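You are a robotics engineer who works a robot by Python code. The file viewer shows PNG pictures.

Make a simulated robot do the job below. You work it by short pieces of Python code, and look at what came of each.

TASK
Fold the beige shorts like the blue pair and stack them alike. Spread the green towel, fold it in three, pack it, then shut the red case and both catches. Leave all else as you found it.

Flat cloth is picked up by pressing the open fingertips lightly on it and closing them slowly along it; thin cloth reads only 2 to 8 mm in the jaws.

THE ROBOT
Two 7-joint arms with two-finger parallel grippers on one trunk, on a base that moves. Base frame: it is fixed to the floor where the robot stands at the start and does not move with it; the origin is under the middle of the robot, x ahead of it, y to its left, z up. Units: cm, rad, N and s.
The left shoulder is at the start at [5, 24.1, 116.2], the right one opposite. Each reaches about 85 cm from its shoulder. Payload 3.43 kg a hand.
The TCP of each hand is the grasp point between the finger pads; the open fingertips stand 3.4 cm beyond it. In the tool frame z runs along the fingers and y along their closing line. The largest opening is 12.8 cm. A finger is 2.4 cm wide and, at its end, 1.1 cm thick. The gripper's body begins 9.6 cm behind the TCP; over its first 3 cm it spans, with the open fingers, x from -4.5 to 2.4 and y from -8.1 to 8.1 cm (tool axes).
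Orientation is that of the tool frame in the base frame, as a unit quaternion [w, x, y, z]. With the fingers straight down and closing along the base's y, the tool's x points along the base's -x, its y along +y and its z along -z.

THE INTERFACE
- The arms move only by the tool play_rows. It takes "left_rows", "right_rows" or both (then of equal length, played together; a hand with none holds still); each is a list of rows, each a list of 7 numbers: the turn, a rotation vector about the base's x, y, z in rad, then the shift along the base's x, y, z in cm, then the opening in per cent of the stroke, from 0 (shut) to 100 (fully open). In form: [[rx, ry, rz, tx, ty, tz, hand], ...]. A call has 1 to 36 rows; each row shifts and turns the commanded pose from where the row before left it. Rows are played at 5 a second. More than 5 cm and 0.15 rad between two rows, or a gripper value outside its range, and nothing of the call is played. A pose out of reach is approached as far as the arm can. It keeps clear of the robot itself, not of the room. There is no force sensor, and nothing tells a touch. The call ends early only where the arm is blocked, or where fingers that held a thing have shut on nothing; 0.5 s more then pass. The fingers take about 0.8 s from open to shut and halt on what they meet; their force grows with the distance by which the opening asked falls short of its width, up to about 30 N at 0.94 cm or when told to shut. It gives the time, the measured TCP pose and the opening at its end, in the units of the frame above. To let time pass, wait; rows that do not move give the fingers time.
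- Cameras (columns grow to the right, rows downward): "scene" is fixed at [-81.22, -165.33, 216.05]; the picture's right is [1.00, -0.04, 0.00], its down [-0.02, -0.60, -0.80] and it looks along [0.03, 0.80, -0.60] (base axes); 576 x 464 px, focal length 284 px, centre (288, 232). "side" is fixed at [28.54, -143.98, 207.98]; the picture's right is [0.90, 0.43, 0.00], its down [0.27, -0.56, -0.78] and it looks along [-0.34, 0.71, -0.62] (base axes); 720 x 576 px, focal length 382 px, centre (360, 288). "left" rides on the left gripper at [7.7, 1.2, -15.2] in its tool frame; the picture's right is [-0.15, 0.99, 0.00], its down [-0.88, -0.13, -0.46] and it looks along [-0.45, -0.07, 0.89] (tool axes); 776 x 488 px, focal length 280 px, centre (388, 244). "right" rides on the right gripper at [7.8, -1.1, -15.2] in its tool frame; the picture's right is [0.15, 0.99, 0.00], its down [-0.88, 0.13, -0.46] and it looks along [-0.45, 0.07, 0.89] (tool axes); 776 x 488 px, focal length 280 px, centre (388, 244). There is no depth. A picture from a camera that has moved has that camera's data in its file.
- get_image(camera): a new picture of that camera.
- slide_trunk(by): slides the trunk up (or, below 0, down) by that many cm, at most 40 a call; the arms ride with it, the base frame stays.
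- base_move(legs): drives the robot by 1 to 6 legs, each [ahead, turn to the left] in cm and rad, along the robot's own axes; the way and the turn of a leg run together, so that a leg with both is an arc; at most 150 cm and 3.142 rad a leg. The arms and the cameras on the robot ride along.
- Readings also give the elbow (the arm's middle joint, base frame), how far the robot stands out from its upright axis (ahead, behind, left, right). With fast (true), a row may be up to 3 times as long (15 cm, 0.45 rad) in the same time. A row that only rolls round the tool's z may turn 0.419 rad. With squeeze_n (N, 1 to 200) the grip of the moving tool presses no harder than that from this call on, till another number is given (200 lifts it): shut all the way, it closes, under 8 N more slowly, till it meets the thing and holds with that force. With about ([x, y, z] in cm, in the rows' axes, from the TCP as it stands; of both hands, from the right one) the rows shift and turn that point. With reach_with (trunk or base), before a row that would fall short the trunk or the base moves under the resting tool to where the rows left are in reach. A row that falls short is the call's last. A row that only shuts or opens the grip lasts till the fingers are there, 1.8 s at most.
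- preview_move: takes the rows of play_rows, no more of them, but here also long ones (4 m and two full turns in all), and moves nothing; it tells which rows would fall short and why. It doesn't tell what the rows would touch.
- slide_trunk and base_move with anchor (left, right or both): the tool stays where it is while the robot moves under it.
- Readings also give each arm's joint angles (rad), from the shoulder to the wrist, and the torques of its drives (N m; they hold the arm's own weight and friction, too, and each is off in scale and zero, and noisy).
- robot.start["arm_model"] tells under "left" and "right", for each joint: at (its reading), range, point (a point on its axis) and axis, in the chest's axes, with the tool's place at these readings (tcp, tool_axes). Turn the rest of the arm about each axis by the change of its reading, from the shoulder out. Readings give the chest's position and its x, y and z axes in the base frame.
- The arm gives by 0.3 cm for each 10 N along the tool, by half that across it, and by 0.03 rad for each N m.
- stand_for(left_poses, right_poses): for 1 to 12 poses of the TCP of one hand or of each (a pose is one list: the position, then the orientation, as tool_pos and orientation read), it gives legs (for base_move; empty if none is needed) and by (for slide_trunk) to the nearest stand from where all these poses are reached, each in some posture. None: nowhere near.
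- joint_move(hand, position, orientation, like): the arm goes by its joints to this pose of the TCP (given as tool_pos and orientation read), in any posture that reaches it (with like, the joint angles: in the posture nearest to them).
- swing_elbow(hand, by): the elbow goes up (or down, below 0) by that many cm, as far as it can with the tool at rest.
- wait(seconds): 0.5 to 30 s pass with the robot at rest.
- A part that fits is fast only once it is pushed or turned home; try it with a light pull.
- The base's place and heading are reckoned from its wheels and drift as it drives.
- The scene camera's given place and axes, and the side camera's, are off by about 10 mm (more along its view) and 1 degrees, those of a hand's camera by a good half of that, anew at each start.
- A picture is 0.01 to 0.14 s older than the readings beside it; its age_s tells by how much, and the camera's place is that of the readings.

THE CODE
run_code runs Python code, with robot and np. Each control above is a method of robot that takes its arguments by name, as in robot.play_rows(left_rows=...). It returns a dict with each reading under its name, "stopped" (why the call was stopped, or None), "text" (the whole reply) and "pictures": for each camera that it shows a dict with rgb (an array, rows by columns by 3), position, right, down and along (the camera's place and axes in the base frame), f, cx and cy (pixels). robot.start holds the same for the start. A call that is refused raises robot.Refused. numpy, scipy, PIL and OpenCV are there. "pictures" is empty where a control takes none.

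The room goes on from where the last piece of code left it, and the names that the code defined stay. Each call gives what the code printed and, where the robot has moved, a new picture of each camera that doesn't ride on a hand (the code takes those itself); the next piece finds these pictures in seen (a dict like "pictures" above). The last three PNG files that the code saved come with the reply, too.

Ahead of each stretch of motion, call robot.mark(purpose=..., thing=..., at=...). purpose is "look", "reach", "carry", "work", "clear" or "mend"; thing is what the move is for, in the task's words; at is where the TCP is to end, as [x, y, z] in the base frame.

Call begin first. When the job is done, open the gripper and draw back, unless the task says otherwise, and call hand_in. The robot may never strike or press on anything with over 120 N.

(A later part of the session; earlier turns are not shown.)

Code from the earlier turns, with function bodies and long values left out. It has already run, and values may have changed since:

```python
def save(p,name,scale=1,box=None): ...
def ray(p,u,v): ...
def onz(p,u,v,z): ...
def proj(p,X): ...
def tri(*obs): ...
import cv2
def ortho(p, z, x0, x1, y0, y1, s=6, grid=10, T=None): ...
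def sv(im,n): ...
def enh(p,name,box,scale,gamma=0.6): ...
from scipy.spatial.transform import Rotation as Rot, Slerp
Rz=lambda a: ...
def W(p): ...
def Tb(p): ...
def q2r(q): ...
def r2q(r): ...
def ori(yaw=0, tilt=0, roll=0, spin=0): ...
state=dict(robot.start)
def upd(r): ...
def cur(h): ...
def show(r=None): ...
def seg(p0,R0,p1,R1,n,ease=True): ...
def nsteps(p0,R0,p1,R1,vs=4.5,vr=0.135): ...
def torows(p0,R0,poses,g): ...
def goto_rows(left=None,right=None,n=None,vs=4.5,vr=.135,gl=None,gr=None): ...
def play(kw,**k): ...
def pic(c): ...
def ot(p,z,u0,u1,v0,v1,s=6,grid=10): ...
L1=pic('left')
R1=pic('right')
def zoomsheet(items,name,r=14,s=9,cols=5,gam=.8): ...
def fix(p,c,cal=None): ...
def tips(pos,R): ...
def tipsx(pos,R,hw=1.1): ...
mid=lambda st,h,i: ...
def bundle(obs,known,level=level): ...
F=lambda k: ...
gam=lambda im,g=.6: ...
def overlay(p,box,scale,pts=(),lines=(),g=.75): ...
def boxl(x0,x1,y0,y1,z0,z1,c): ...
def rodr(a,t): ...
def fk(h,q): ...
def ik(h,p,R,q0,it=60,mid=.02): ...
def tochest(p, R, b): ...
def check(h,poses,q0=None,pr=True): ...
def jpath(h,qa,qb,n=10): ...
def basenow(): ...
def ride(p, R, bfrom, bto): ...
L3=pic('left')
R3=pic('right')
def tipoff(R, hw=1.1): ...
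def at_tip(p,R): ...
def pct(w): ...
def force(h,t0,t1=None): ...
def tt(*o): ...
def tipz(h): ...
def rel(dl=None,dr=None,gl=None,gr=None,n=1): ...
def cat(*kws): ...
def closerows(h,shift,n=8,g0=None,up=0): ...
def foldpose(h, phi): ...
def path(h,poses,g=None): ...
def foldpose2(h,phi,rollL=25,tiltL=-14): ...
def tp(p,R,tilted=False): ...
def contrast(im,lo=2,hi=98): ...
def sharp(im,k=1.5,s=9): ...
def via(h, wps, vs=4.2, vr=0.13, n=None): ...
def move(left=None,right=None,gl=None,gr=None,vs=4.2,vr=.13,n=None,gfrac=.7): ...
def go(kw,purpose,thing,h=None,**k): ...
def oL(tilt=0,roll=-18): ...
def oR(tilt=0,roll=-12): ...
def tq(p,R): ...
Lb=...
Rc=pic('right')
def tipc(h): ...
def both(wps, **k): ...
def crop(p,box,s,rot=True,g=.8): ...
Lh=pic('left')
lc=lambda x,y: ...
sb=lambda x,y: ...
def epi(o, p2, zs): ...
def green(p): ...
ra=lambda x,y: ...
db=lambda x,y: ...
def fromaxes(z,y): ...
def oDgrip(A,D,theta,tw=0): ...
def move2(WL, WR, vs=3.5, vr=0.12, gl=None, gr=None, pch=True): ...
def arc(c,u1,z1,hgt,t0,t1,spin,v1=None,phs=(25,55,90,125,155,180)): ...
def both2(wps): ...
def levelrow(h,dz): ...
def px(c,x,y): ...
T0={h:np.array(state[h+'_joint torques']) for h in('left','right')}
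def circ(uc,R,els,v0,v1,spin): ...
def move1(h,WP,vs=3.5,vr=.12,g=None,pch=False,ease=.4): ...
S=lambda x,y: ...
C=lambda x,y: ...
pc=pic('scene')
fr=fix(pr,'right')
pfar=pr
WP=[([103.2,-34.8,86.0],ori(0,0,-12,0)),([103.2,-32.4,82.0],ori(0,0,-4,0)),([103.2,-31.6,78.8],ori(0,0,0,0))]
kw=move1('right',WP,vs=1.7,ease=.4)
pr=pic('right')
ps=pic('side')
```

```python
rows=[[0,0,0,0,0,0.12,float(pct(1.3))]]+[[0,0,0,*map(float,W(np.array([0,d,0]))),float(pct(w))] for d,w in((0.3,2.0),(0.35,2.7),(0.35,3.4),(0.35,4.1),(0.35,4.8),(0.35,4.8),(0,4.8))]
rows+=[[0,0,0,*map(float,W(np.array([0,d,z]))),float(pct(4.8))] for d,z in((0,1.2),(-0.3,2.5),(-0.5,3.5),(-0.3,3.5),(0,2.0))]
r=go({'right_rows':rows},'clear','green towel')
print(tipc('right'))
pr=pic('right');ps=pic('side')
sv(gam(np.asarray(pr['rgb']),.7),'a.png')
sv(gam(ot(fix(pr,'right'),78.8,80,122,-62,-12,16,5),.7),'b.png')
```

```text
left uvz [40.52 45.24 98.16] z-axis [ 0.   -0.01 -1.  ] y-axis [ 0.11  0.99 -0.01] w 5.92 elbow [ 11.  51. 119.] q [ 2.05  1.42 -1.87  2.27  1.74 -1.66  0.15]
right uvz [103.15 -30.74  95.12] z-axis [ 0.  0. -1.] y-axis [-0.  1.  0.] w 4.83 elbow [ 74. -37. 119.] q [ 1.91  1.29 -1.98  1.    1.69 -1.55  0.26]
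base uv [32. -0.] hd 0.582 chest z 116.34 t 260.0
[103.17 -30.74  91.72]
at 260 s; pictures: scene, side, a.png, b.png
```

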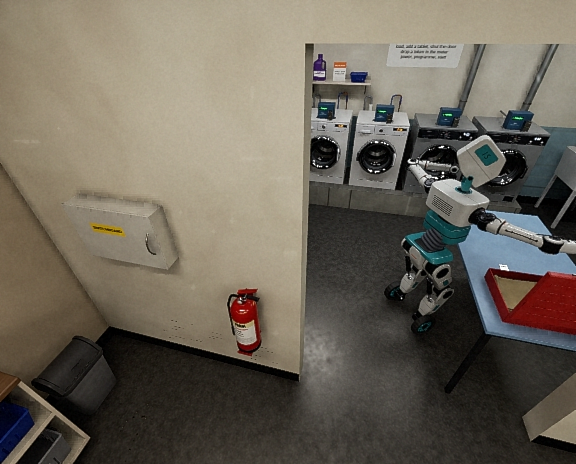

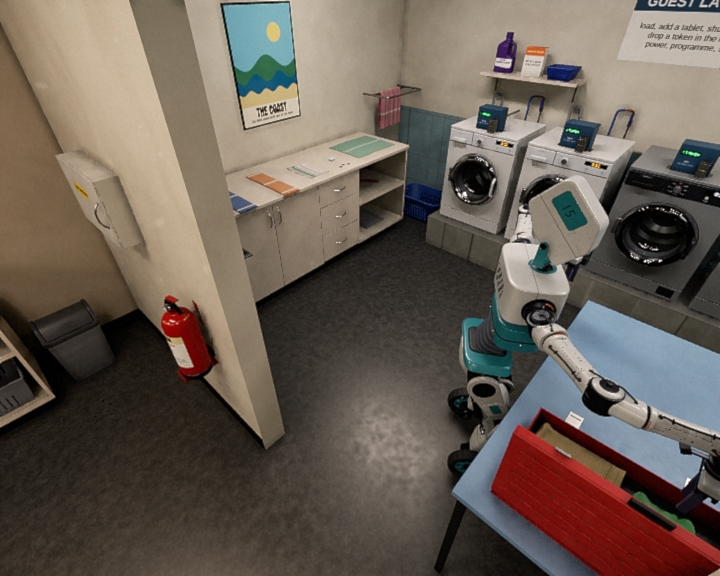

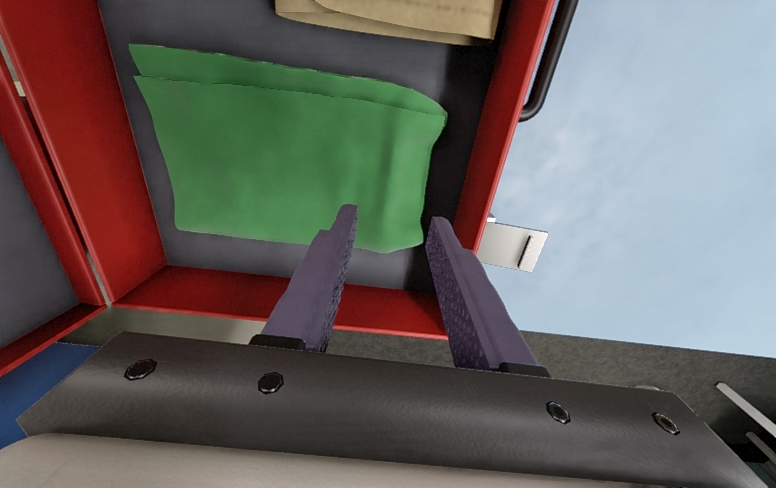

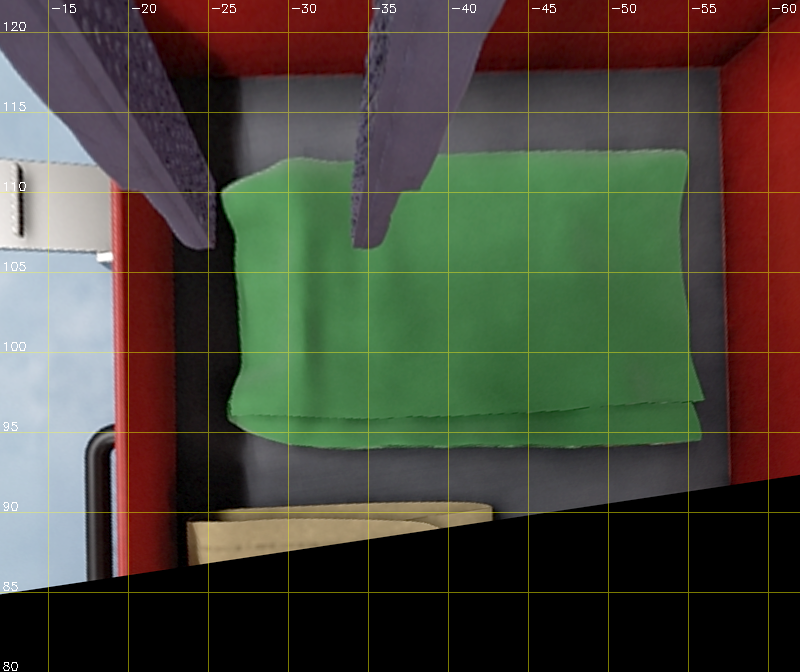

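```python
pnow=pr
sv(np.hstack([crop(pfar,(590,255,750,375),5,False),crop(pnow,(465,195,565,270),8,False)]),'a.png')
sv(crop(ps,(480,395,720,576),4,False),'b.png')
pc=pic('scene')
sv(crop(pc,(476,255,576,345),9,False),'c.png')
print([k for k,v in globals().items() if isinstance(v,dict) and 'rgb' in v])
```

```text
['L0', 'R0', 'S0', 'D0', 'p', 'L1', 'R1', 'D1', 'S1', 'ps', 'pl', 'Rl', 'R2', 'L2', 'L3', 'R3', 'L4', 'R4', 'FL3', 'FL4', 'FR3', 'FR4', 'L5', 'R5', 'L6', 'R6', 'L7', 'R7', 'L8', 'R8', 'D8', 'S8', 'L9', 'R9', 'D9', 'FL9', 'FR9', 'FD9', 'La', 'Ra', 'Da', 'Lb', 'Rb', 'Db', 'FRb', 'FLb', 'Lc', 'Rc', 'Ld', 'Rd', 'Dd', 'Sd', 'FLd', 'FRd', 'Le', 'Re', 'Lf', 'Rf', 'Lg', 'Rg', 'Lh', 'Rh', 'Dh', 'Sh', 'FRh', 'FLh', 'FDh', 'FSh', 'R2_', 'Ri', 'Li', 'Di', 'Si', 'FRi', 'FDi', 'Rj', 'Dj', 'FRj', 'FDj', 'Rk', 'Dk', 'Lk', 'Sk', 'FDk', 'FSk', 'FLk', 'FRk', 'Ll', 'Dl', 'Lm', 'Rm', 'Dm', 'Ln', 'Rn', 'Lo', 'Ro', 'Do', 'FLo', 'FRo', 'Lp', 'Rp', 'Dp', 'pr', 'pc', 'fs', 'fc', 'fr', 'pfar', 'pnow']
at 260 s; pictures: a.png, b.png, c.png
```

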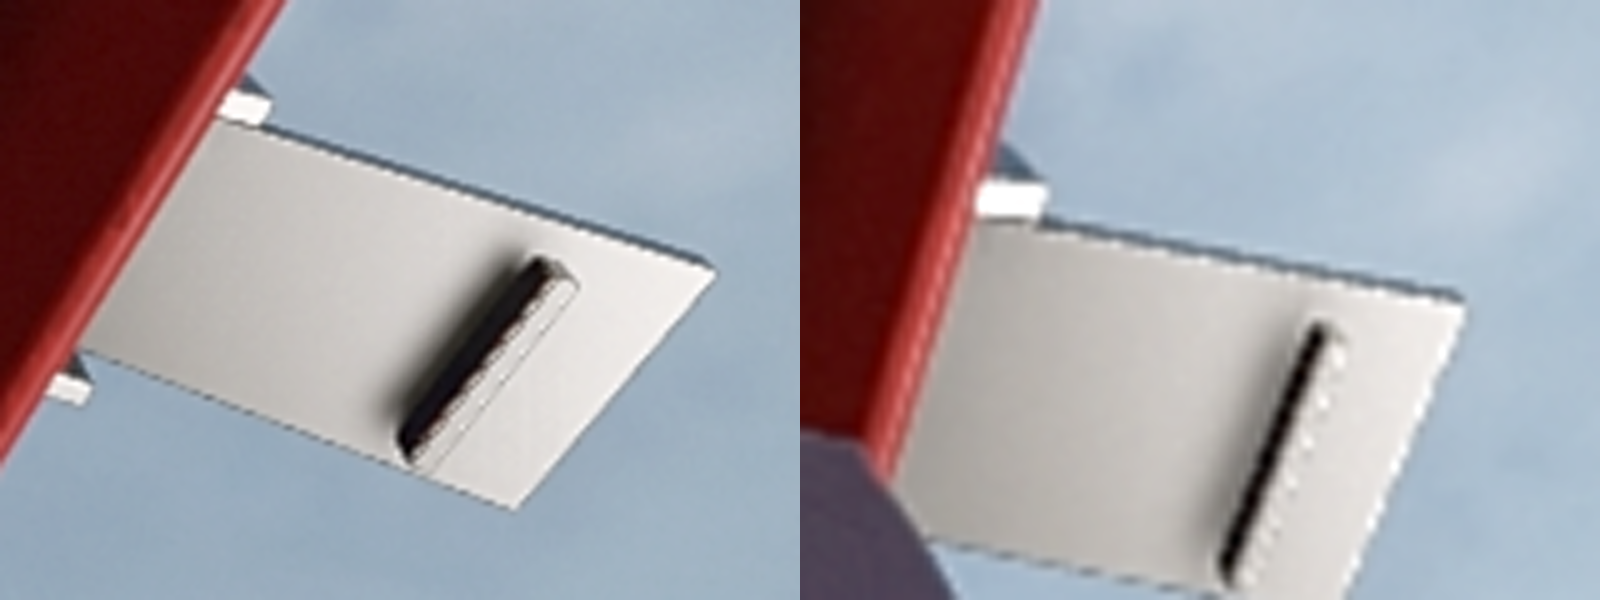

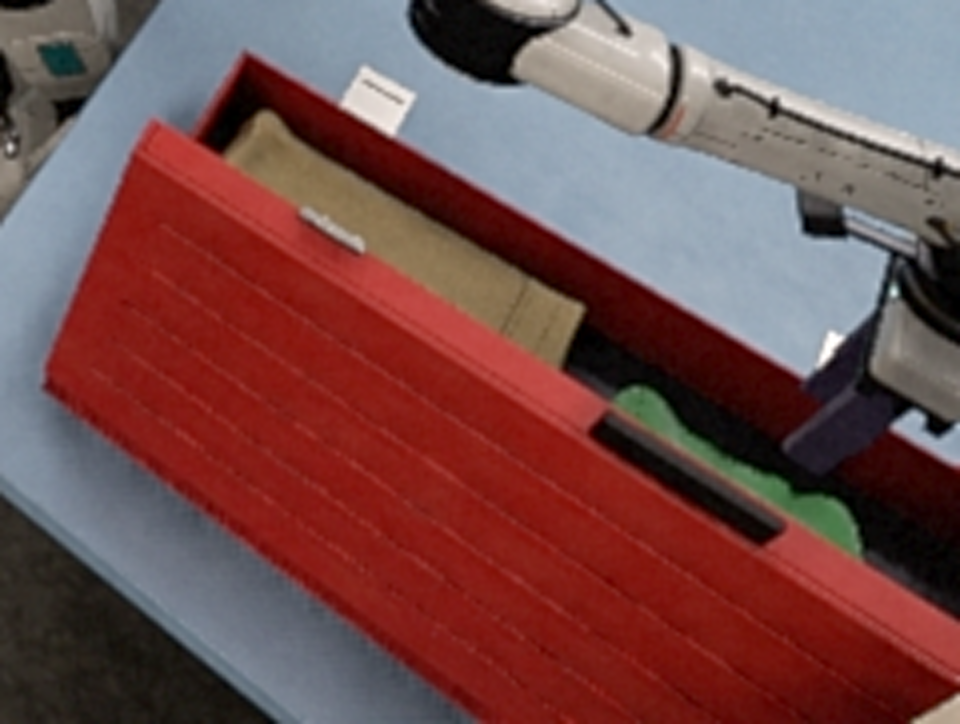

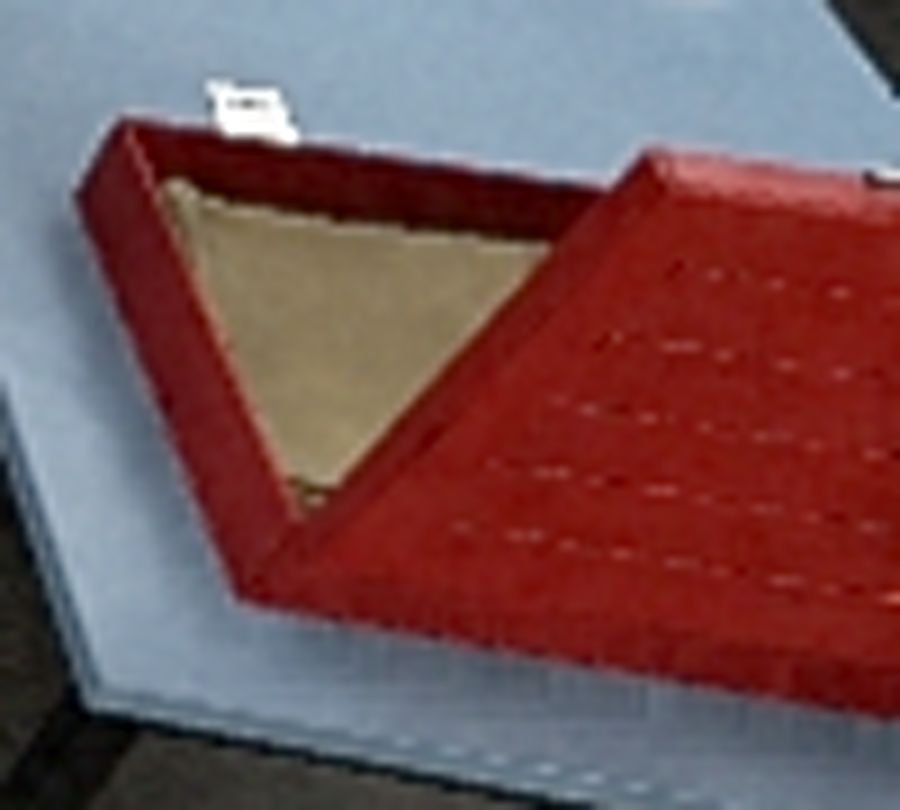

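```python
F1=fix(pfar,'right');F2=fix(pnow,'right');fs=fix(ps,'side');fc=fix(pc,'scene')
A=lambda x,y:(F1,590+x/5-.5,255+y/5-.5);B=lambda x,y:(F2,465+(x-800)/8-.5,195+y/8-.5)
for n,a,b in(('tip near',(717,275),(1467,303)),('cheek near',(272,100),(1048,185)),('cheek near2',(260,124),(1038,217)),('rib near',(560,278),(1335,333))):
    print(n,tt(A(*a),B(*b)))
S=lambda x,y:(fs,480+x/4-.5,395+y/4-.5);C=lambda x,y:(fc,476+x/9-.5,255+y/9-.5)
for n,a,b in(('lid top near rim',(155,122),(645,150)),('lid top near back',(133,160),(668,190)),('lid bottom near back',(45,385),(238,598)),('case rim near catch',(247,52),(122,120)),('striker near end',(303,210),(870,178)),('near catch tip',(362,65),(208,82)),('near catch tip2',(417,95),(280,88))):
    print(n,tt(S(*a),C(*b)))
names=['L1','R1','L2','R2','L3','R3','R4','R5','R6','R7','R8','R9','Ra','Rb','Rc','Rd','Re','Rf','Rg','Rh','Ri','Rj','Rk','Rm','Lb','Lc','Ld','Lh']
ims=[]
for n in names:
    a=cv2.resize(gam(np.asarray(globals()[n]['rgb']),.8),(310,195));cv2.putText(a,n,(5,20),0,.7,(255,255,0),2);ims.append(a)
sv(np.vstack([np.hstack(ims[i:i+4]) for i in range(0,28,4)]),'a.png')
```

```text
tip near (array([104.23, -15.97,  85.52]), [0.09, 0.09])
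cheek near (array([103.91, -20.67,  84.32]), [0.06, 0.06])
cheek near2 (array([104.23, -20.76,  84.56]), [0.05, 0.05])
rib near (array([104.78, -17.44,  85.68]), [0.1, 0.1])
lid top near rim (array([ 60.77, -62.81, 121.73]), [0.22, 0.22])
lid top near back (array([ 60.84, -65.76, 121.52]), [0.44, 0.44])
lid bottom near back (array([ 60.7 , -58.73,  78.68]), [0.06, 0.06])
case rim near catch (array([ 60.1 , -23.37,  86.22]), [0.04, 0.04])
striker near end (array([ 69.81, -63.13, 122.61]), [0.09, 0.09])
near catch tip (array([ 68.16, -15.94,  84.74]), [0.25, 0.25])
near catch tip2 (array([ 72.9 , -15.64,  84.83]), [0.38, 0.38])
at 260 s; pictures: a.png
```

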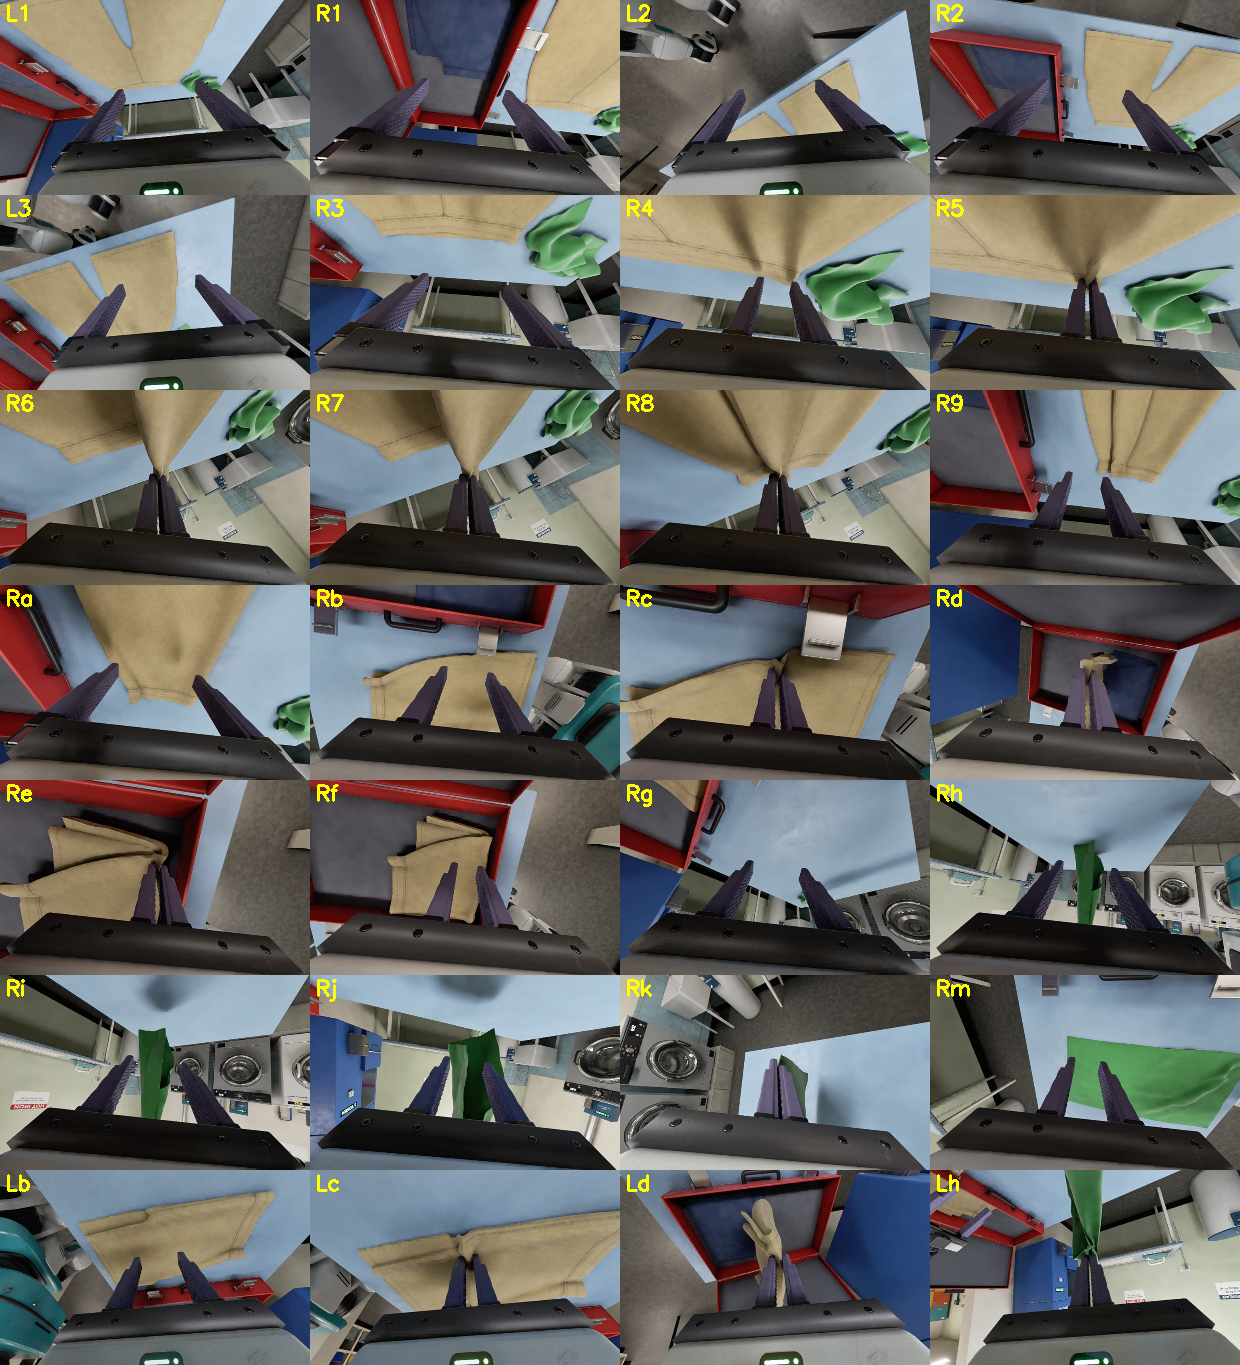

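```python
sv(np.vstack([np.hstack([crop(Rc,(420,0,620,200),3,False),crop(L3,(0,270,120,390),5,False)]),np.hstack([crop(R3,(0,90,150,240),4,False),crop(R1,(490,40,640,190),4,False)])]),'a.png')
sv(np.vstack([np.hstack([crop(Lb,(180,250,380,350),3,False),crop(Lb,(480,240,680,340),3,False)]),np.hstack([crop(Lh,(0,150,300,350),2,False),crop(L1,(0,130,240,290),2.5,False)])]),'b.png')
def ortho_v(p,v,u0,u1,z0,z1,s=10):
    U,Z=np.meshgrid(u0+(np.arange(int((u1-u0)*s))+.5)/s,z1-(np.arange(int((z1-z0)*s))+.5)/s)
    uv=proj(p,W(np.stack([U,np.full_like(U,v),Z],-1))).astype('float32')
    return cv2.remap(np.asarray(p['rgb']).astype('uint8'),uv[...,0],uv[...,1],cv2.INTER_CUBIC)
sv(gam(np.vstack([ot(fs,121.8,55,100,-72,-55,20,5).transpose(1,0,2)[:,::-1],ot(fc,121.8,55,100,-72,-55,20,5).transpose(1,0,2)[:,::-1]]).copy(),.7),'c.png')
```

```text
at 260 s; pictures: a.png, b.png, c.png
```

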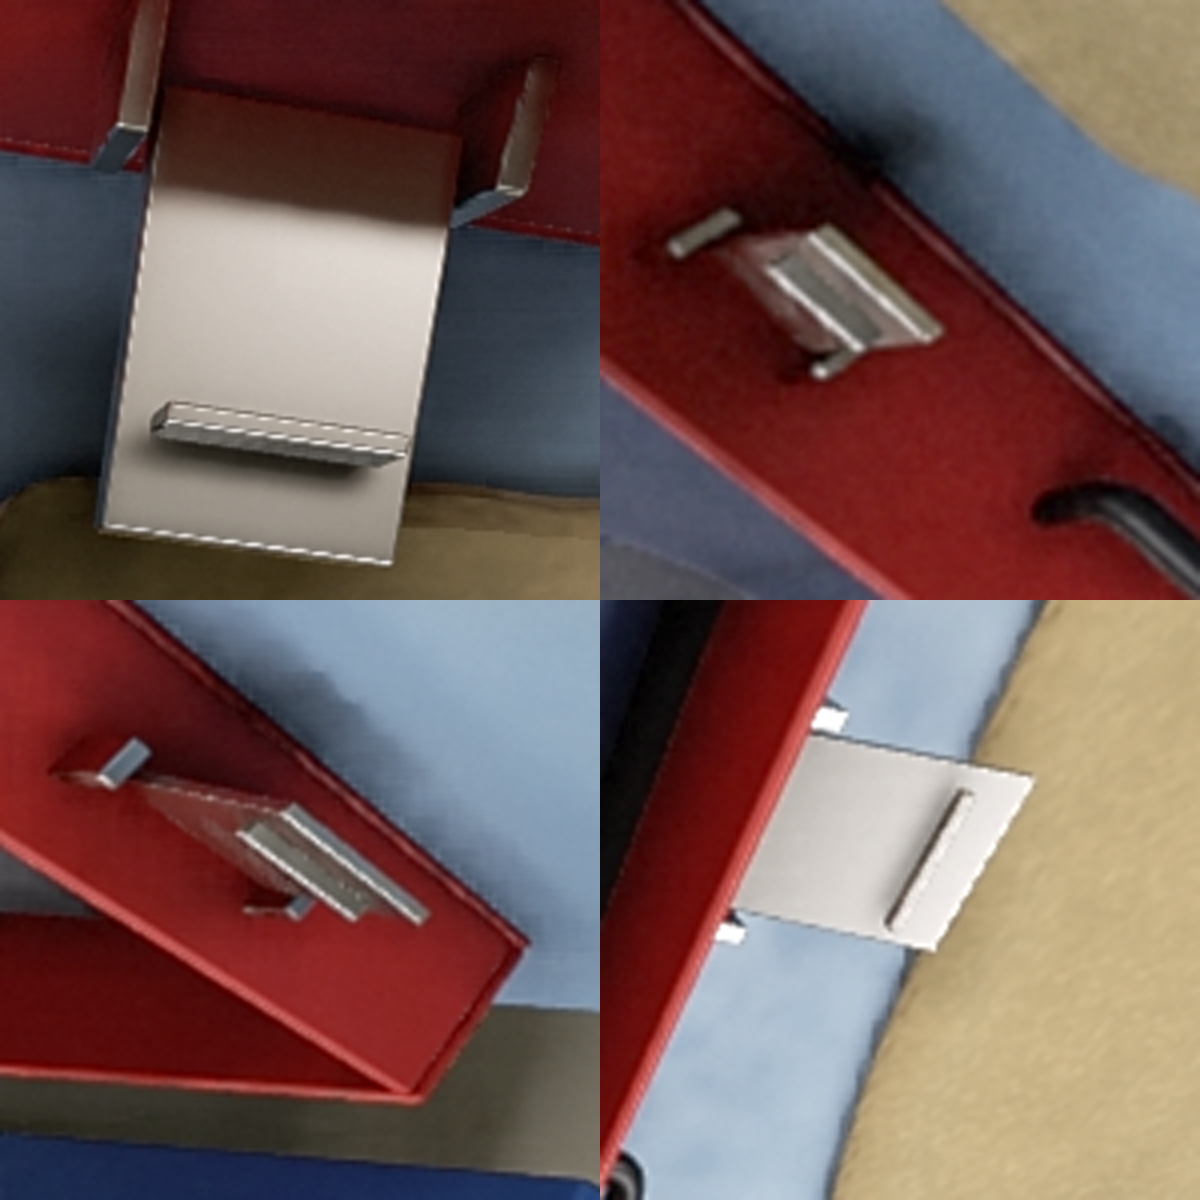

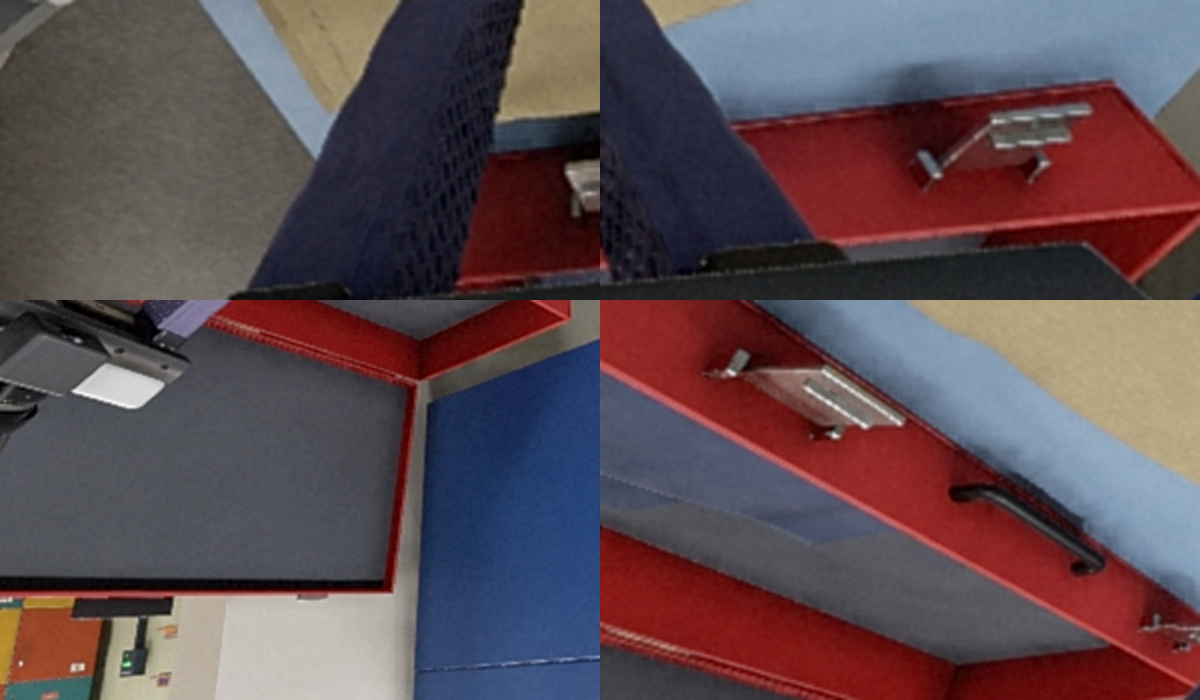

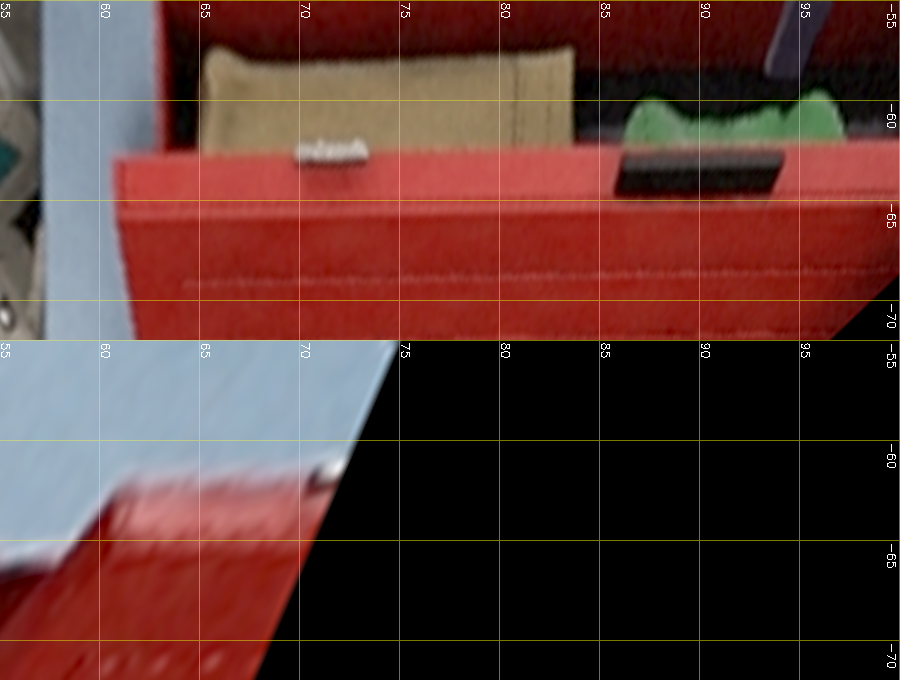

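```python
for F,pts in((F1,[(187,0),(205,110),(231,286)]),(F2,[(0,40),(20,90),(95,268),(108,303)])):
    for x in pts: print(x,[Tb(onz(F,*x,z)).round(1) for z in(85.7,86.2,86.7)])
b=basenow();q0=np.array(state['right_joint angles'])
poses=[([100,-33,105],-15,30),([93,-45,121],-40,70),([89.3,-57,129],-52,90)]
for th,rl in((97,-52),(80,-52),(60,-50),(40,-48),(20,-45),(0,-42)):
    a=np.radians(th);poses.append(([89.3,-58.5+37.2*np.cos(a)-2*np.sin(a),86+37.2*np.sin(a)+2*np.cos(a)],rl,90))
o=check('right',[(*tq(p,ori(0,0,rl,sp)),b) for p,rl,sp in poses],q0)
print([ (np.round(j['range'],2)) for j in robot.start['arm_model']['right']['joints']] if 'joints' in robot.start['arm_model']['right'] else robot.start['arm_model']['right'].keys())
```

```text
(187, 0) [array([ 90.8, -59.4,  85.7]), array([ 90.9, -58.8,  86.2]), array([ 91. , -58.2,  86.7])]
(205, 110) [array([ 98.7, -59. ,  85.7]), array([ 98.7, -58.4,  86.2]), array([ 98.6, -57.8,  86.7])]
(231, 286) [array([118.4, -58.5,  85.7]), array([117.9, -57.9,  86.2]), array([117.4, -57.3,  86.7])]
(0, 40) [array([ 95.9, -59.1,  85.7]), array([ 95.9, -58.5,  86.2]), array([ 95.9, -57.9,  86.7])]
(20, 90) [array([ 98.9, -59. ,  85.7]), array([ 98.9, -58.4,  86.2]), array([ 98.8, -57.9,  86.7])]
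(95, 268) [array([114.3, -58.4,  85.7]), array([113.9, -57.9,  86.2]), array([113.5, -57.3,  86.7])]
(108, 303) [array([118.6, -58.4,  85.7]), array([118.1, -57.9,  86.2]), array([117.6, -57.3,  86.7])]
r [100. -32. 108.] (32.0, -0.01, 33.35, 116.34) err 0.0 q [ 2.36  1.24 -2.17  1.15  1.47 -1.91 -0.16] elb [ 73. -37. 124.] wr(chest) [ 43. -59.  15.] d 53
r [ 93. -43. 124.] (32.0, -0.01, 33.35, 116.34) err 13.2 q [ 2.96  1.15 -2.56  1.26  1.12 -2.   -1.13] elb [ 68. -38. 130.] wr(chest) [ 35. -56.  27.] d 52
r [ 89. -54. 131.] (32.0, -0.01, 33.35, 116.34) err 12.3 q [ 2.96  1.31 -2.27  1.18  0.35 -2.   -2.08] elb [ 68. -40. 125.] wr(chest) [ 29. -61.  29.] d 53
r [ 89. -62. 125.] (32.0, -0.01, 33.35, 116.34) err 2.4 q [ 2.18  1.55 -1.29  1.17  0.05 -2.   -2.25] elb [ 68. -42. 118.] wr(chest) [ 24. -68.  23.] d 53
r [ 89. -51. 125.] (32.0, -0.01, 33.35, 116.34) err 18.3 q [ 2.96  1.45 -2.31  1.43  0.38 -2.   -1.93] elb [ 68. -42. 121.] wr(chest) [ 31. -58.  23.] d 49
r [ 89. -39. 121.] (32.0, -0.01, 33.35, 116.34) err 23.3 q [ 2.96  1.17 -2.56  1.61  1.15 -2.   -1.23] elb [ 68. -39. 129.] wr(chest) [ 37. -46.  23.] d 45
r [ 89. -29. 114.] (32.0, -0.01, 33.35, 116.34) err 14.1 q [ 2.72  1.03 -2.56  1.73  1.52 -2.   -0.76] elb [ 71. -34. 131.] wr(chest) [ 41. -39.  16.] d 43
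r [ 89. -22. 103.] (32.0, -0.01, 33.35, 116.34) err 0.0 q [ 2.34  0.97 -2.5   1.77  1.6  -1.98 -0.47] elb [ 75. -30. 128.] wr(chest) [ 45. -36.   3.] d 42
r [ 89. -19.  91.] (32.0, -0.01, 33.35, 116.34) err 0.0 q [ 1.84  0.99 -2.21  1.71  1.44 -1.85 -0.32] elb [ 78. -28. 120.] wr(chest) [ 46. -34.  -8.] d 43
dict_keys(['at', 'range', 'point', 'axis', 'slides', 'tcp', 'tool_axes'])
at 260 s; pictures: none, as the robot has not moved
```

```python
print(np.round(robot.start['arm_model']['right']['range'],2).tolist())
def lidpt(th,r=37.2,nn=2.0,hv=-58.8,hz=86.2,u=89.3):
    a=np.radians(th);return np.array([u,hv+r*np.cos(a)-nn*np.sin(a),hz+r*np.sin(a)+nn*np.cos(a)])
for cz in(116.3,124,130,136):
  for rls in((-50,-50,-50,-48,-45,-42),(-62,-65,-65,-60,-52,-45),(-68,-75,-78,-70,-58,-45)):
    bb=(b[0],b[1],b[2],cz)
    poses=[(*tq([100,-33,cz-11],ori(0,0,-20,30)),bb),(*tq([93,-45,123],ori(0,0,rls[0]+3,70)),bb)]+[(*tq(lidpt(th),ori(1.6,0,rl,90)),bb) for th,rl in zip((97,80,60,40,20,0),rls)]
    o=check('right',poses,q0,pr=False)
    print(cz,rls[0],'err',[round(float(e),1) for q,e in o],'q6',[round(float(q[5]),2) for q,e in o],'q7',[round(float(q[6]),1) for q,e in o],'q1',[round(float(q[0]),1) for q,e in o])
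print(robot.stand_for(right_poses=[[*map(float,W(tq(lidpt(th),ori(1.6,0,-55,90))[0])),*map(float,np.roll(ori(1.6,0,-55,90).as_quat(),1))] for th in(97,80,60,40,20,0)])['text'])
```

```text
[[-1.15, 2.97], [-0.4, 2.57], [-2.57, 2.57], [0.03, 2.51], [-2.86, 2.86], [-2.01, 2.01], [-3.0, 3.0]]
116.3 -50 err [0.0, 14.7, 2.0, 17.8, 22.8, 14.5, 0.0, 0.0] q6 [-1.92, -2.0, -2.0, -2.0, -2.0, -2.0, -1.98, -1.85] q7 [-0.1, -1.1, -2.3, -2.0, -1.3, -0.8, -0.5, -0.3] q1 [2.4, 2.9, 2.2, 3.0, 3.0, 2.7, 2.4, 1.9]
116.3 -62 err [0.0, 17.8, 0.0, 17.4, 29.8, 17.4, 0.0, 0.0] q6 [-1.92, -2.0, -2.0, -2.0, -2.0, -2.0, -2.0, -1.86] q7 [-0.1, -1.1, -2.2, -2.0, -1.2, -0.7, -0.4, -0.3] q1 [2.4, 2.9, 2.0, 1.8, 2.9, 2.6, 2.3, 1.9]
116.3 -68 err [0.0, 19.3, 0.0, 14.9, 0.0, 0.0, 0.0, 0.0] q6 [-1.92, -2.0, -1.97, -2.0, -1.29, -1.6, -1.79, -1.82] q7 [-0.1, -1.1, -2.1, -1.8, -2.7, -2.5, -2.3, -2.1] q1 [2.4, 2.8, 2.0, 0.9, 1.0, 0.9, 0.8, 0.7]
124 -50 err [0.0, 15.1, 0.0, 0.0, 0.0, 0.0, 0.0, 0.5] q6 [-1.92, -2.0, -1.7, -1.63, -1.72, -1.71, -1.61, -1.25] q7 [-0.1, -1.0, -1.7, -1.3, -1.0, -0.6, -0.4, -0.3] q1 [2.4, 2.9, 0.7, 0.3, -0.0, -0.4, -0.8, -1.1]
124 -62 err [0.0, 17.3, 0.0, 0.0, 0.0, 0.0, 0.0, 3.4] q6 [-1.92, -2.0, -1.9, -1.66, -1.78, -1.8, -1.68, -1.3] q7 [-0.1, -0.9, -1.8, -1.1, -0.8, -0.5, -0.3, -0.3] q1 [2.4, 2.8, 1.4, 0.1, -0.2, -0.6, -0.9, -1.1]
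124 -68 err [0.0, 18.5, 0.0, 0.0, 0.0, 0.0, 0.0, 3.4] q6 [-1.92, -2.0, -1.92, -1.69, -1.84, -1.87, -1.75, -1.3] q7 [-0.1, -0.9, -1.8, -0.9, -0.6, -0.5, -0.3, -0.3] q1 [2.4, 2.7, 1.7, 0.0, -0.4, -0.7, -1.0, -1.1]
130 -50 err [0.0, 12.8, 0.0, 0.0, 0.0, 0.0, 0.0, 12.2] q6 [-1.92, -2.0, -1.78, -1.56, -1.64, -1.64, -1.48, -1.13] q7 [-0.1, -0.9, -1.7, -1.2, -0.8, -0.5, -0.3, -0.3] q1 [2.4, 2.8, 1.2, 0.3, -0.1, -0.5, -1.0, -1.1]
130 -62 err [0.0, 14.2, 0.0, 0.0, 0.0, 0.0, 0.0, 14.6] q6 [-1.92, -2.0, -1.84, -1.59, -1.71, -1.73, -1.55, -1.19] q7 [-0.1, -0.8, -1.6, -0.9, -0.7, -0.4, -0.3, -0.2] q1 [2.4, 2.7, 1.5, 0.0, -0.3, -0.7, -1.1, -1.1]
130 -68 err [0.0, 15.1, 0.0, 0.0, 0.0, 0.0, 0.9, 14.6] q6 [-1.92, -2.0, -1.85, -1.63, -1.79, -1.82, -1.58, -1.19] q7 [-0.1, -0.8, -1.6, -0.8, -0.5, -0.4, -0.3, -0.2] q1 [2.4, 2.6, 1.6, -0.1, -0.6, -0.9, -1.1, -1.1]
136 -50 err [0.0, 8.1, 0.0, 0.0, 0.0, 0.0, 0.0, 23.7] q6 [-1.92, -2.0, -1.71, -1.51, -1.56, -1.56, -1.28, -1.03] q7 [-0.1, -0.8, -1.6, -1.1, -0.7, -0.4, -0.3, -0.2] q1 [2.4, 2.6, 1.4, 0.3, -0.2, -0.7, -1.1, -1.1]
136 -62 err [0.0, 8.8, 0.0, 0.0, 0.0, 0.0, 5.9, 25.7] q6 [-1.92, -2.0, -1.75, -1.54, -1.66, -1.65, -1.37, -1.08] q7 [-0.1, -0.7, -1.4, -0.8, -0.5, -0.3, -0.3, -0.2] q1 [2.4, 2.5, 1.5, -0.1, -0.5, -0.9, -1.1, -1.1]
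136 -68 err [0.0, 9.5, 0.0, 0.0, 0.0, 0.0, 11.2, 25.7] q6 [-1.92, -2.0, -1.77, -1.59, -1.75, -1.73, -1.46, -1.08] q7 [-0.1, -0.6, -1.4, -0.6, -0.4, -0.3, -0.2, -0.2] q1 [2.4, 2.4, 1.5, -0.3, -0.8, -1.1, -1.1, -1.1]
legs: []
by: 0.0
at 260 s; pictures: scene, side
```

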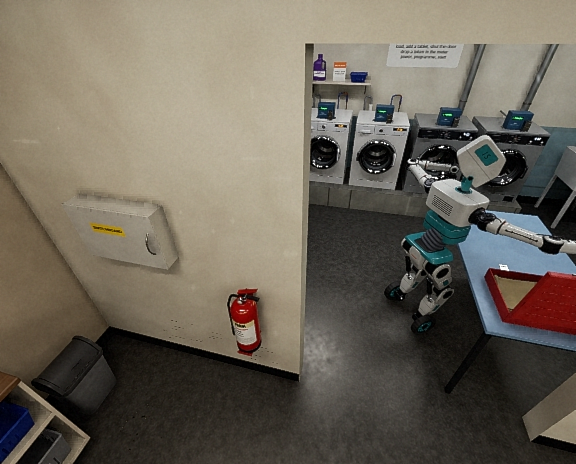

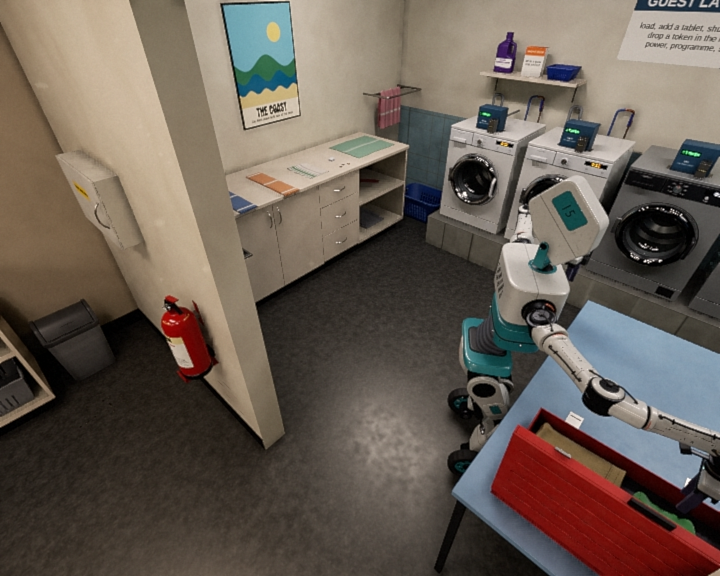

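```python
def armpts(h,q,b):
    p,R,pts,ax=fk(h,q);return np.array([Rz(np.radians(b[2])).apply(x)+[b[0],b[1],b[3]] for x in pts])
def interp(P,n=4):
    out=[]
    for (p0,R0,b0),(p1,R1,b1) in zip(P[:-1],P[1:]):
        sl=Slerp([0,1],Rot.concatenate([R0,R1]))
        for t in np.arange(1,n+1)/n: out.append((np.array(p0)*(1-t)+np.array(p1)*t,sl(t),b1))
    return out
for hd in(0,8,15):
 for cz in(118,126,132):
  for rls in((-52,-52,-50,-45,-38,-30),(-62,-62,-58,-50,-42,-35)):
    bb=(32,0,hd,cz)
    p0,R0=ride(tipc('right')+[0,0,cz-116.3],cur('right')[1],b,bb)
    key=[(*tq([90,-30,cz-8],ori(0,0,-10,20)),bb),(*tq([89,-45,125],ori(0,0,-40,70)),bb)]+[(*tq(lidpt(th),ori(1.6,0,rl,90)),bb) for th,rl in zip((97,80,60,40,20,0),rls)]
    P=interp(key,4);o=check('right',P,np.array([1.8,.5,-2,1.2,1.7,-1.4,.3]),pr=False)
    E=np.array([e for q,e in o]);Q=np.array([q for q,e in o])
    el=np.array([armpts('right',q,bb)[3] for q in Q[7:]]);rad=np.hypot(el[:,1]+58.8,el[:,2]-86.2)
    print(hd,cz,rls[0],'maxerr %.1f'%E[4:].max(),'q6',Q[7::4,5].round(2),'q4',Q[7::4,3].round(1),'elb',el[0].round(0),el[8].round(0),'minrad %.0f'%rad.min())
```

```text
0 118 -52 maxerr 0.0 q6 [-1.72 -1.85 -1.89 -1.86 -1.79 -1.68] q4 [0.6 0.9 1.  1.1 1.1 1.1] elb [ 61. -41. 129.] [ 61. -33. 135.] minrad 45
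0 118 -62 maxerr 0.0 q6 [-1.75 -1.87 -1.9  -1.88 -1.81 -1.71] q4 [0.8 1.  1.1 1.1 1.1 1. ] elb [ 59. -43. 128.] [ 62. -32. 135.] minrad 45
0 126 -52 maxerr 0.0 q6 [-1.71 -1.82 -1.85 -1.82 -1.75 -1.63] q4 [0.9 1.1 1.2 1.2 1.1 0.9] elb [ 59. -44. 134.] [ 62. -35. 140.] minrad 47
0 126 -62 maxerr 0.0 q6 [-1.74 -1.85 -1.88 -1.84 -1.77 -1.67] q4 [1.  1.2 1.2 1.1 1.  0.9] elb [ 59. -45. 133.] [ 63. -34. 140.] minrad 48
0 132 -52 maxerr 0.0 q6 [-1.68 -1.8  -1.82 -1.79 -1.72 -1.58] q4 [1.  1.2 1.2 1.2 1.  0.8] elb [ 59. -46. 137.] [ 63. -36. 143.] minrad 49
0 132 -62 maxerr 0.0 q6 [-1.72 -1.83 -1.85 -1.81 -1.74 -1.61] q4 [1.1 1.2 1.2 1.1 1.  0.7] elb [ 59. -46. 136.] [ 64. -34. 142.] minrad 50
8 118 -52 maxerr 0.0 q6 [-1.81 -1.91 -1.93 -1.89 -1.8  -1.68] q4 [0.9 1.1 1.2 1.3 1.3 1.3] elb [ 60. -44. 129.] [ 62. -35. 137.] minrad 45
8 118 -62 maxerr 0.0 q6 [-1.83 -1.93 -1.94 -1.9  -1.82 -1.71] q4 [1.1 1.2 1.3 1.3 1.3 1.2] elb [ 60. -45. 128.] [ 63. -34. 136.] minrad 44
8 126 -52 maxerr 0.0 q6 [-1.79 -1.88 -1.89 -1.84 -1.75 -1.63] q4 [1.1 1.3 1.4 1.4 1.3 1.2] elb [ 59. -47. 133.] [ 64. -37. 141.] minrad 47
8 126 -62 maxerr 0.0 q6 [-1.81 -1.91 -1.92 -1.86 -1.78 -1.67] q4 [1.2 1.4 1.4 1.4 1.3 1.1] elb [ 59. -47. 132.] [ 65. -36. 141.] minrad 48
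8 132 -52 maxerr 0.0 q6 [-1.75 -1.86 -1.86 -1.81 -1.72 -1.58] q4 [1.2 1.4 1.4 1.4 1.2 1. ] elb [ 59. -48. 137.] [ 65. -38. 144.] minrad 48
8 132 -62 maxerr 0.0 q6 [-1.78 -1.89 -1.89 -1.83 -1.74 -1.62] q4 [1.3 1.4 1.4 1.4 1.2 1. ] elb [ 59. -48. 136.] [ 66. -36. 143.] minrad 49
15 118 -52 maxerr 0.0 q6 [-1.88 -1.96 -1.98 -1.92 -1.82 -1.69] q4 [1.  1.3 1.4 1.4 1.5 1.4] elb [ 61. -45. 128.] [ 63. -37. 137.] minrad 44
15 118 -62 maxerr 0.0 q6 [-1.9  -1.98 -1.98 -1.93 -1.84 -1.72] q4 [1.2 1.4 1.5 1.5 1.4 1.4] elb [ 61. -46. 126.] [ 64. -36. 137.] minrad 42
15 126 -52 maxerr 0.0 q6 [-1.86 -1.95 -1.94 -1.87 -1.77 -1.63] q4 [1.2 1.4 1.5 1.5 1.5 1.4] elb [ 60. -48. 132.] [ 65. -39. 141.] minrad 46
15 126 -62 maxerr 0.0 q6 [-1.88 -1.97 -1.97 -1.89 -1.79 -1.67] q4 [1.3 1.5 1.6 1.5 1.4 1.3] elb [ 60. -48. 130.] [ 66. -37. 141.] minrad 45
15 132 -52 maxerr 0.0 q6 [-1.81 -1.92 -1.91 -1.84 -1.73 -1.58] q4 [1.3 1.5 1.6 1.5 1.4 1.2] elb [ 59. -48. 135.] [ 66. -40. 143.] minrad 48
15 132 -62 maxerr 0.0 q6 [-1.83 -1.95 -1.94 -1.86 -1.76 -1.62] q4 [1.4 1.5 1.6 1.5 1.4 1.2] elb [ 59. -48. 134.] [ 67. -38. 143.] minrad 49
at 260 s; pictures: none, as the robot has not moved
```

```python
b0=basenow()
robot.mark(purpose='reach',thing='red case lid',at=(cur('right')[0]+np.array([0,0,8.5])).tolist())
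r=upd(robot.slide_trunk(by=8.5));print(r['stopped'],basenow(),tipc('right'))
b0=basenow();b1=(b0[0],b0[1],3.0,b0[3])
pT,RT=ride([89.3,-50,127.5],ori(1.6,0,-56,90),b1,b0);print(pT)
sl=Slerp([0,1],Rot.concatenate([cur('right')[1],RT]));p0=tipc('right')
WP=[(p0+(pT-p0)*t+np.array([-3,0,0])*np.sin(np.pi*t),sl(t)) for t in(.33,.66,1)]
kw=move1('right',WP,vs=4,vr=.125,g=pct(11.5),ease=.3)
print(robot.preview_move(**kw)['text'])
o=check('right',[(*tq(p,R),b0) for p,R in WP],np.array(state['right_joint angles']))
```

```text
None (32.01, -0.01, 33.35, 122.77) [103.21 -30.69  98.4 ]
[106.70767994 -14.2015754  127.5       ]
rows 21
every row is in reach
r [102. -24. 111.] (32.01, -0.01, 33.35, 122.77) err 0.0 q [ 2.1   0.99 -2.14  1.02  1.58 -1.86 -0.15] elb [ 77. -29. 131.] wr(chest) [ 51. -52.  10.] d 55
r [103. -18. 120.] (32.01, -0.01, 33.35, 122.77) err 0.0 q [ 2.23  0.67 -2.36  1.04  1.54 -1.93 -0.71] elb [ 77. -21. 137.] wr(chest) [ 56. -39.  15.] d 55
r [105. -12. 129.] (32.01, -0.01, 33.35, 122.77) err 0.0 q [ 2.29  0.54 -2.29  1.09  1.27 -1.9  -1.41] elb [ 75. -18. 140.] wr(chest) [ 55. -31.  20.] d 54
at 262 s; pictures: scene, side
```

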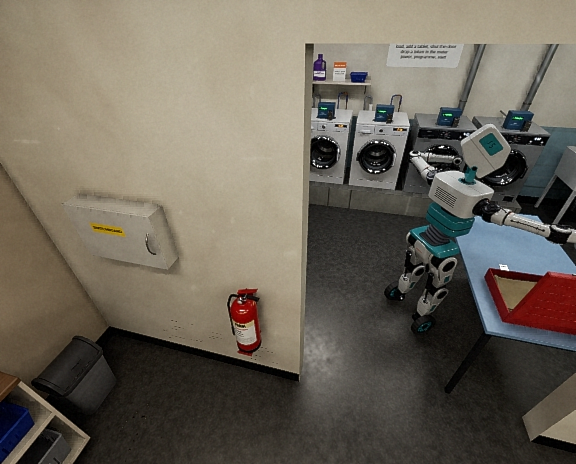

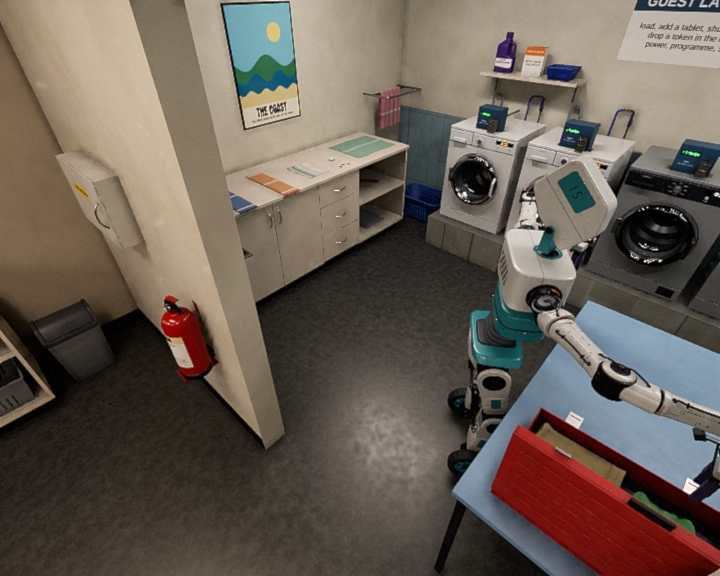

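```python
r=go(kw,'reach','red case lid')
b0=basenow()
pts=armpts('right',np.array(state['right_joint angles']),(b0[0],b0[1],3.0,b0[3]));print(pts.round(0))
if r is not None and pts[3][1]>-50:
    robot.mark(purpose='reach',thing='red case lid',at=W(tq([89.3,-50,127.5],ori(1.6,0,-56,90))[0]).tolist())
    r=upd(robot.base_move(legs=[[0,float(np.radians(3.0-b0[2]))]]));show(r);print(r['stopped'])
print(tipc('left'),tipc('right'),basenow())
pr=pic('right');ps=pic('side');pA=pr
sv(gam(np.asarray(pr['rgb']),.7),'a.png')
```

```text
left uvz [ 40.51  45.24 105.  ] z-axis [ 0.   -0.01 -1.  ] y-axis [ 0.11  0.99 -0.01] w 5.92 elbow [ 11.  51. 126.] q [ 2.08  1.42 -1.89  2.27  1.75 -1.66  0.15]
right uvz [105.2  -11.85 129.51] z-axis [ 0.44 -0.7  -0.56] y-axis [-0.85 -0.53  0.  ] w 11.55 elbow [ 76. -18. 140.] q [ 2.27  0.55 -2.25  1.07  1.24 -1.91 -1.42]
base uv [32. -0.] hd 0.582 chest z 122.92 t 266.2
[[ 38. -17. 123.]
 [ 38. -24. 123.]
 [ 45. -28. 128.]
 [ 61. -37. 139.]
 [ 70. -35. 141.]
 [ 89. -28. 143.]
 [ 89. -32. 140.]]
left uvz [ 62.54  34.45 104.95] z-axis [-0.   -0.01 -1.  ] y-axis [ 0.6   0.8  -0.01] w 5.92 elbow [ 40.  55. 126.] q [ 2.07  1.41 -1.89  2.27  1.75 -1.66  0.15]
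right uvz [ 89.07 -47.49 129.54] z-axis [ 0.02 -0.83 -0.56] y-axis [-1.   -0.02  0.  ] w 11.55 elbow [ 60. -38. 139.] q [ 2.26  0.55 -2.24  1.06  1.24 -1.91 -1.42]
base uv [31.7 -0.2] hd 0.048 chest z 122.92 t 268.2
None
[ 62.54  34.43 101.55] [ 89.13 -50.3  127.64] (31.66, -0.25, 2.75, 122.92)
at 268 s; pictures: scene, side, a.png
```

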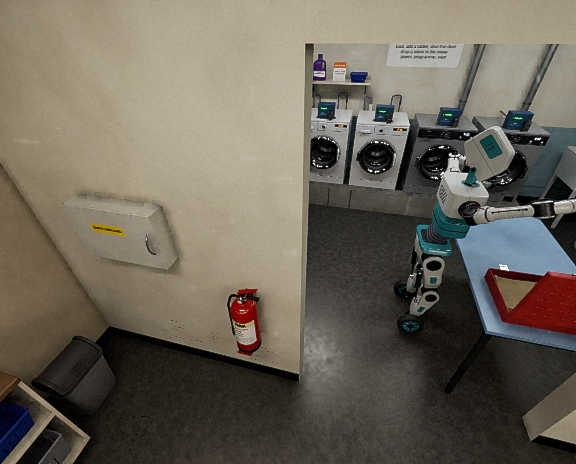

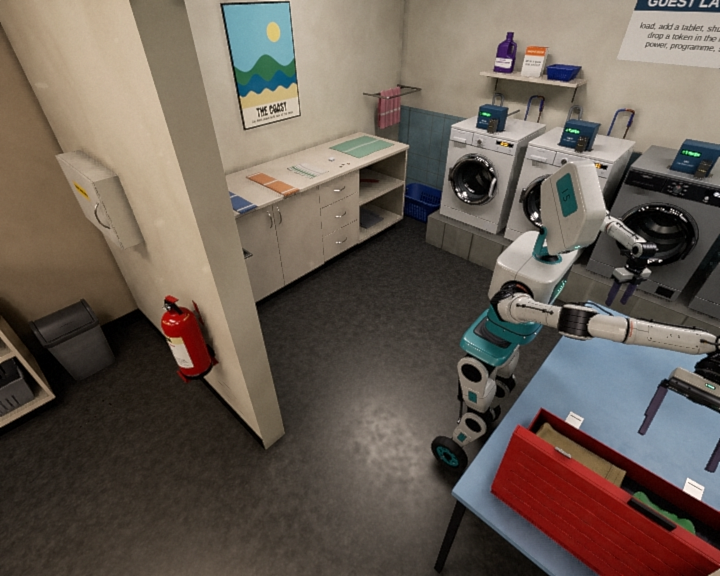

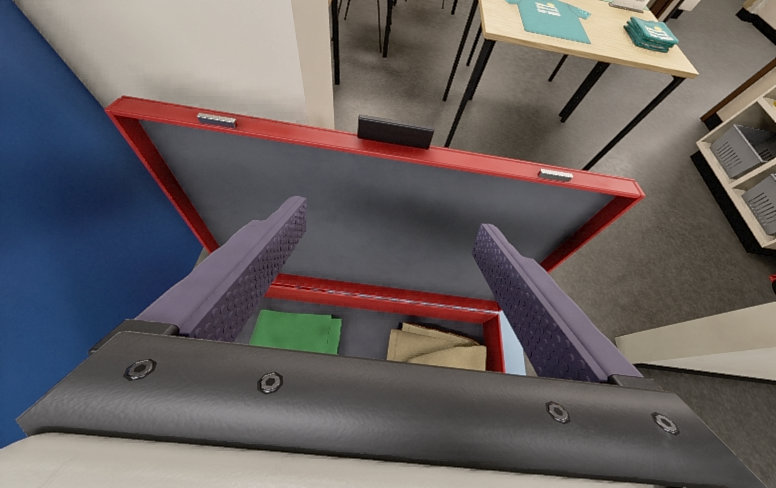

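```python
sv(crop(pr,(340,100,460,165),9,False,.6),'a.png')
sv(crop(ps,(615,485,690,540),13,False,.6),'b.png')
sv(np.vstack([np.hstack([crop(pr,(95,85,155,135),8,False),crop(pr,(600,165,660,215),8,False)]),np.hstack([crop(pr,(250,265,310,315),8,False),crop(pr,(465,285,525,335),8,False)])]),'c.png')
```

```text
at 268 s; pictures: a.png, b.png, c.png
```

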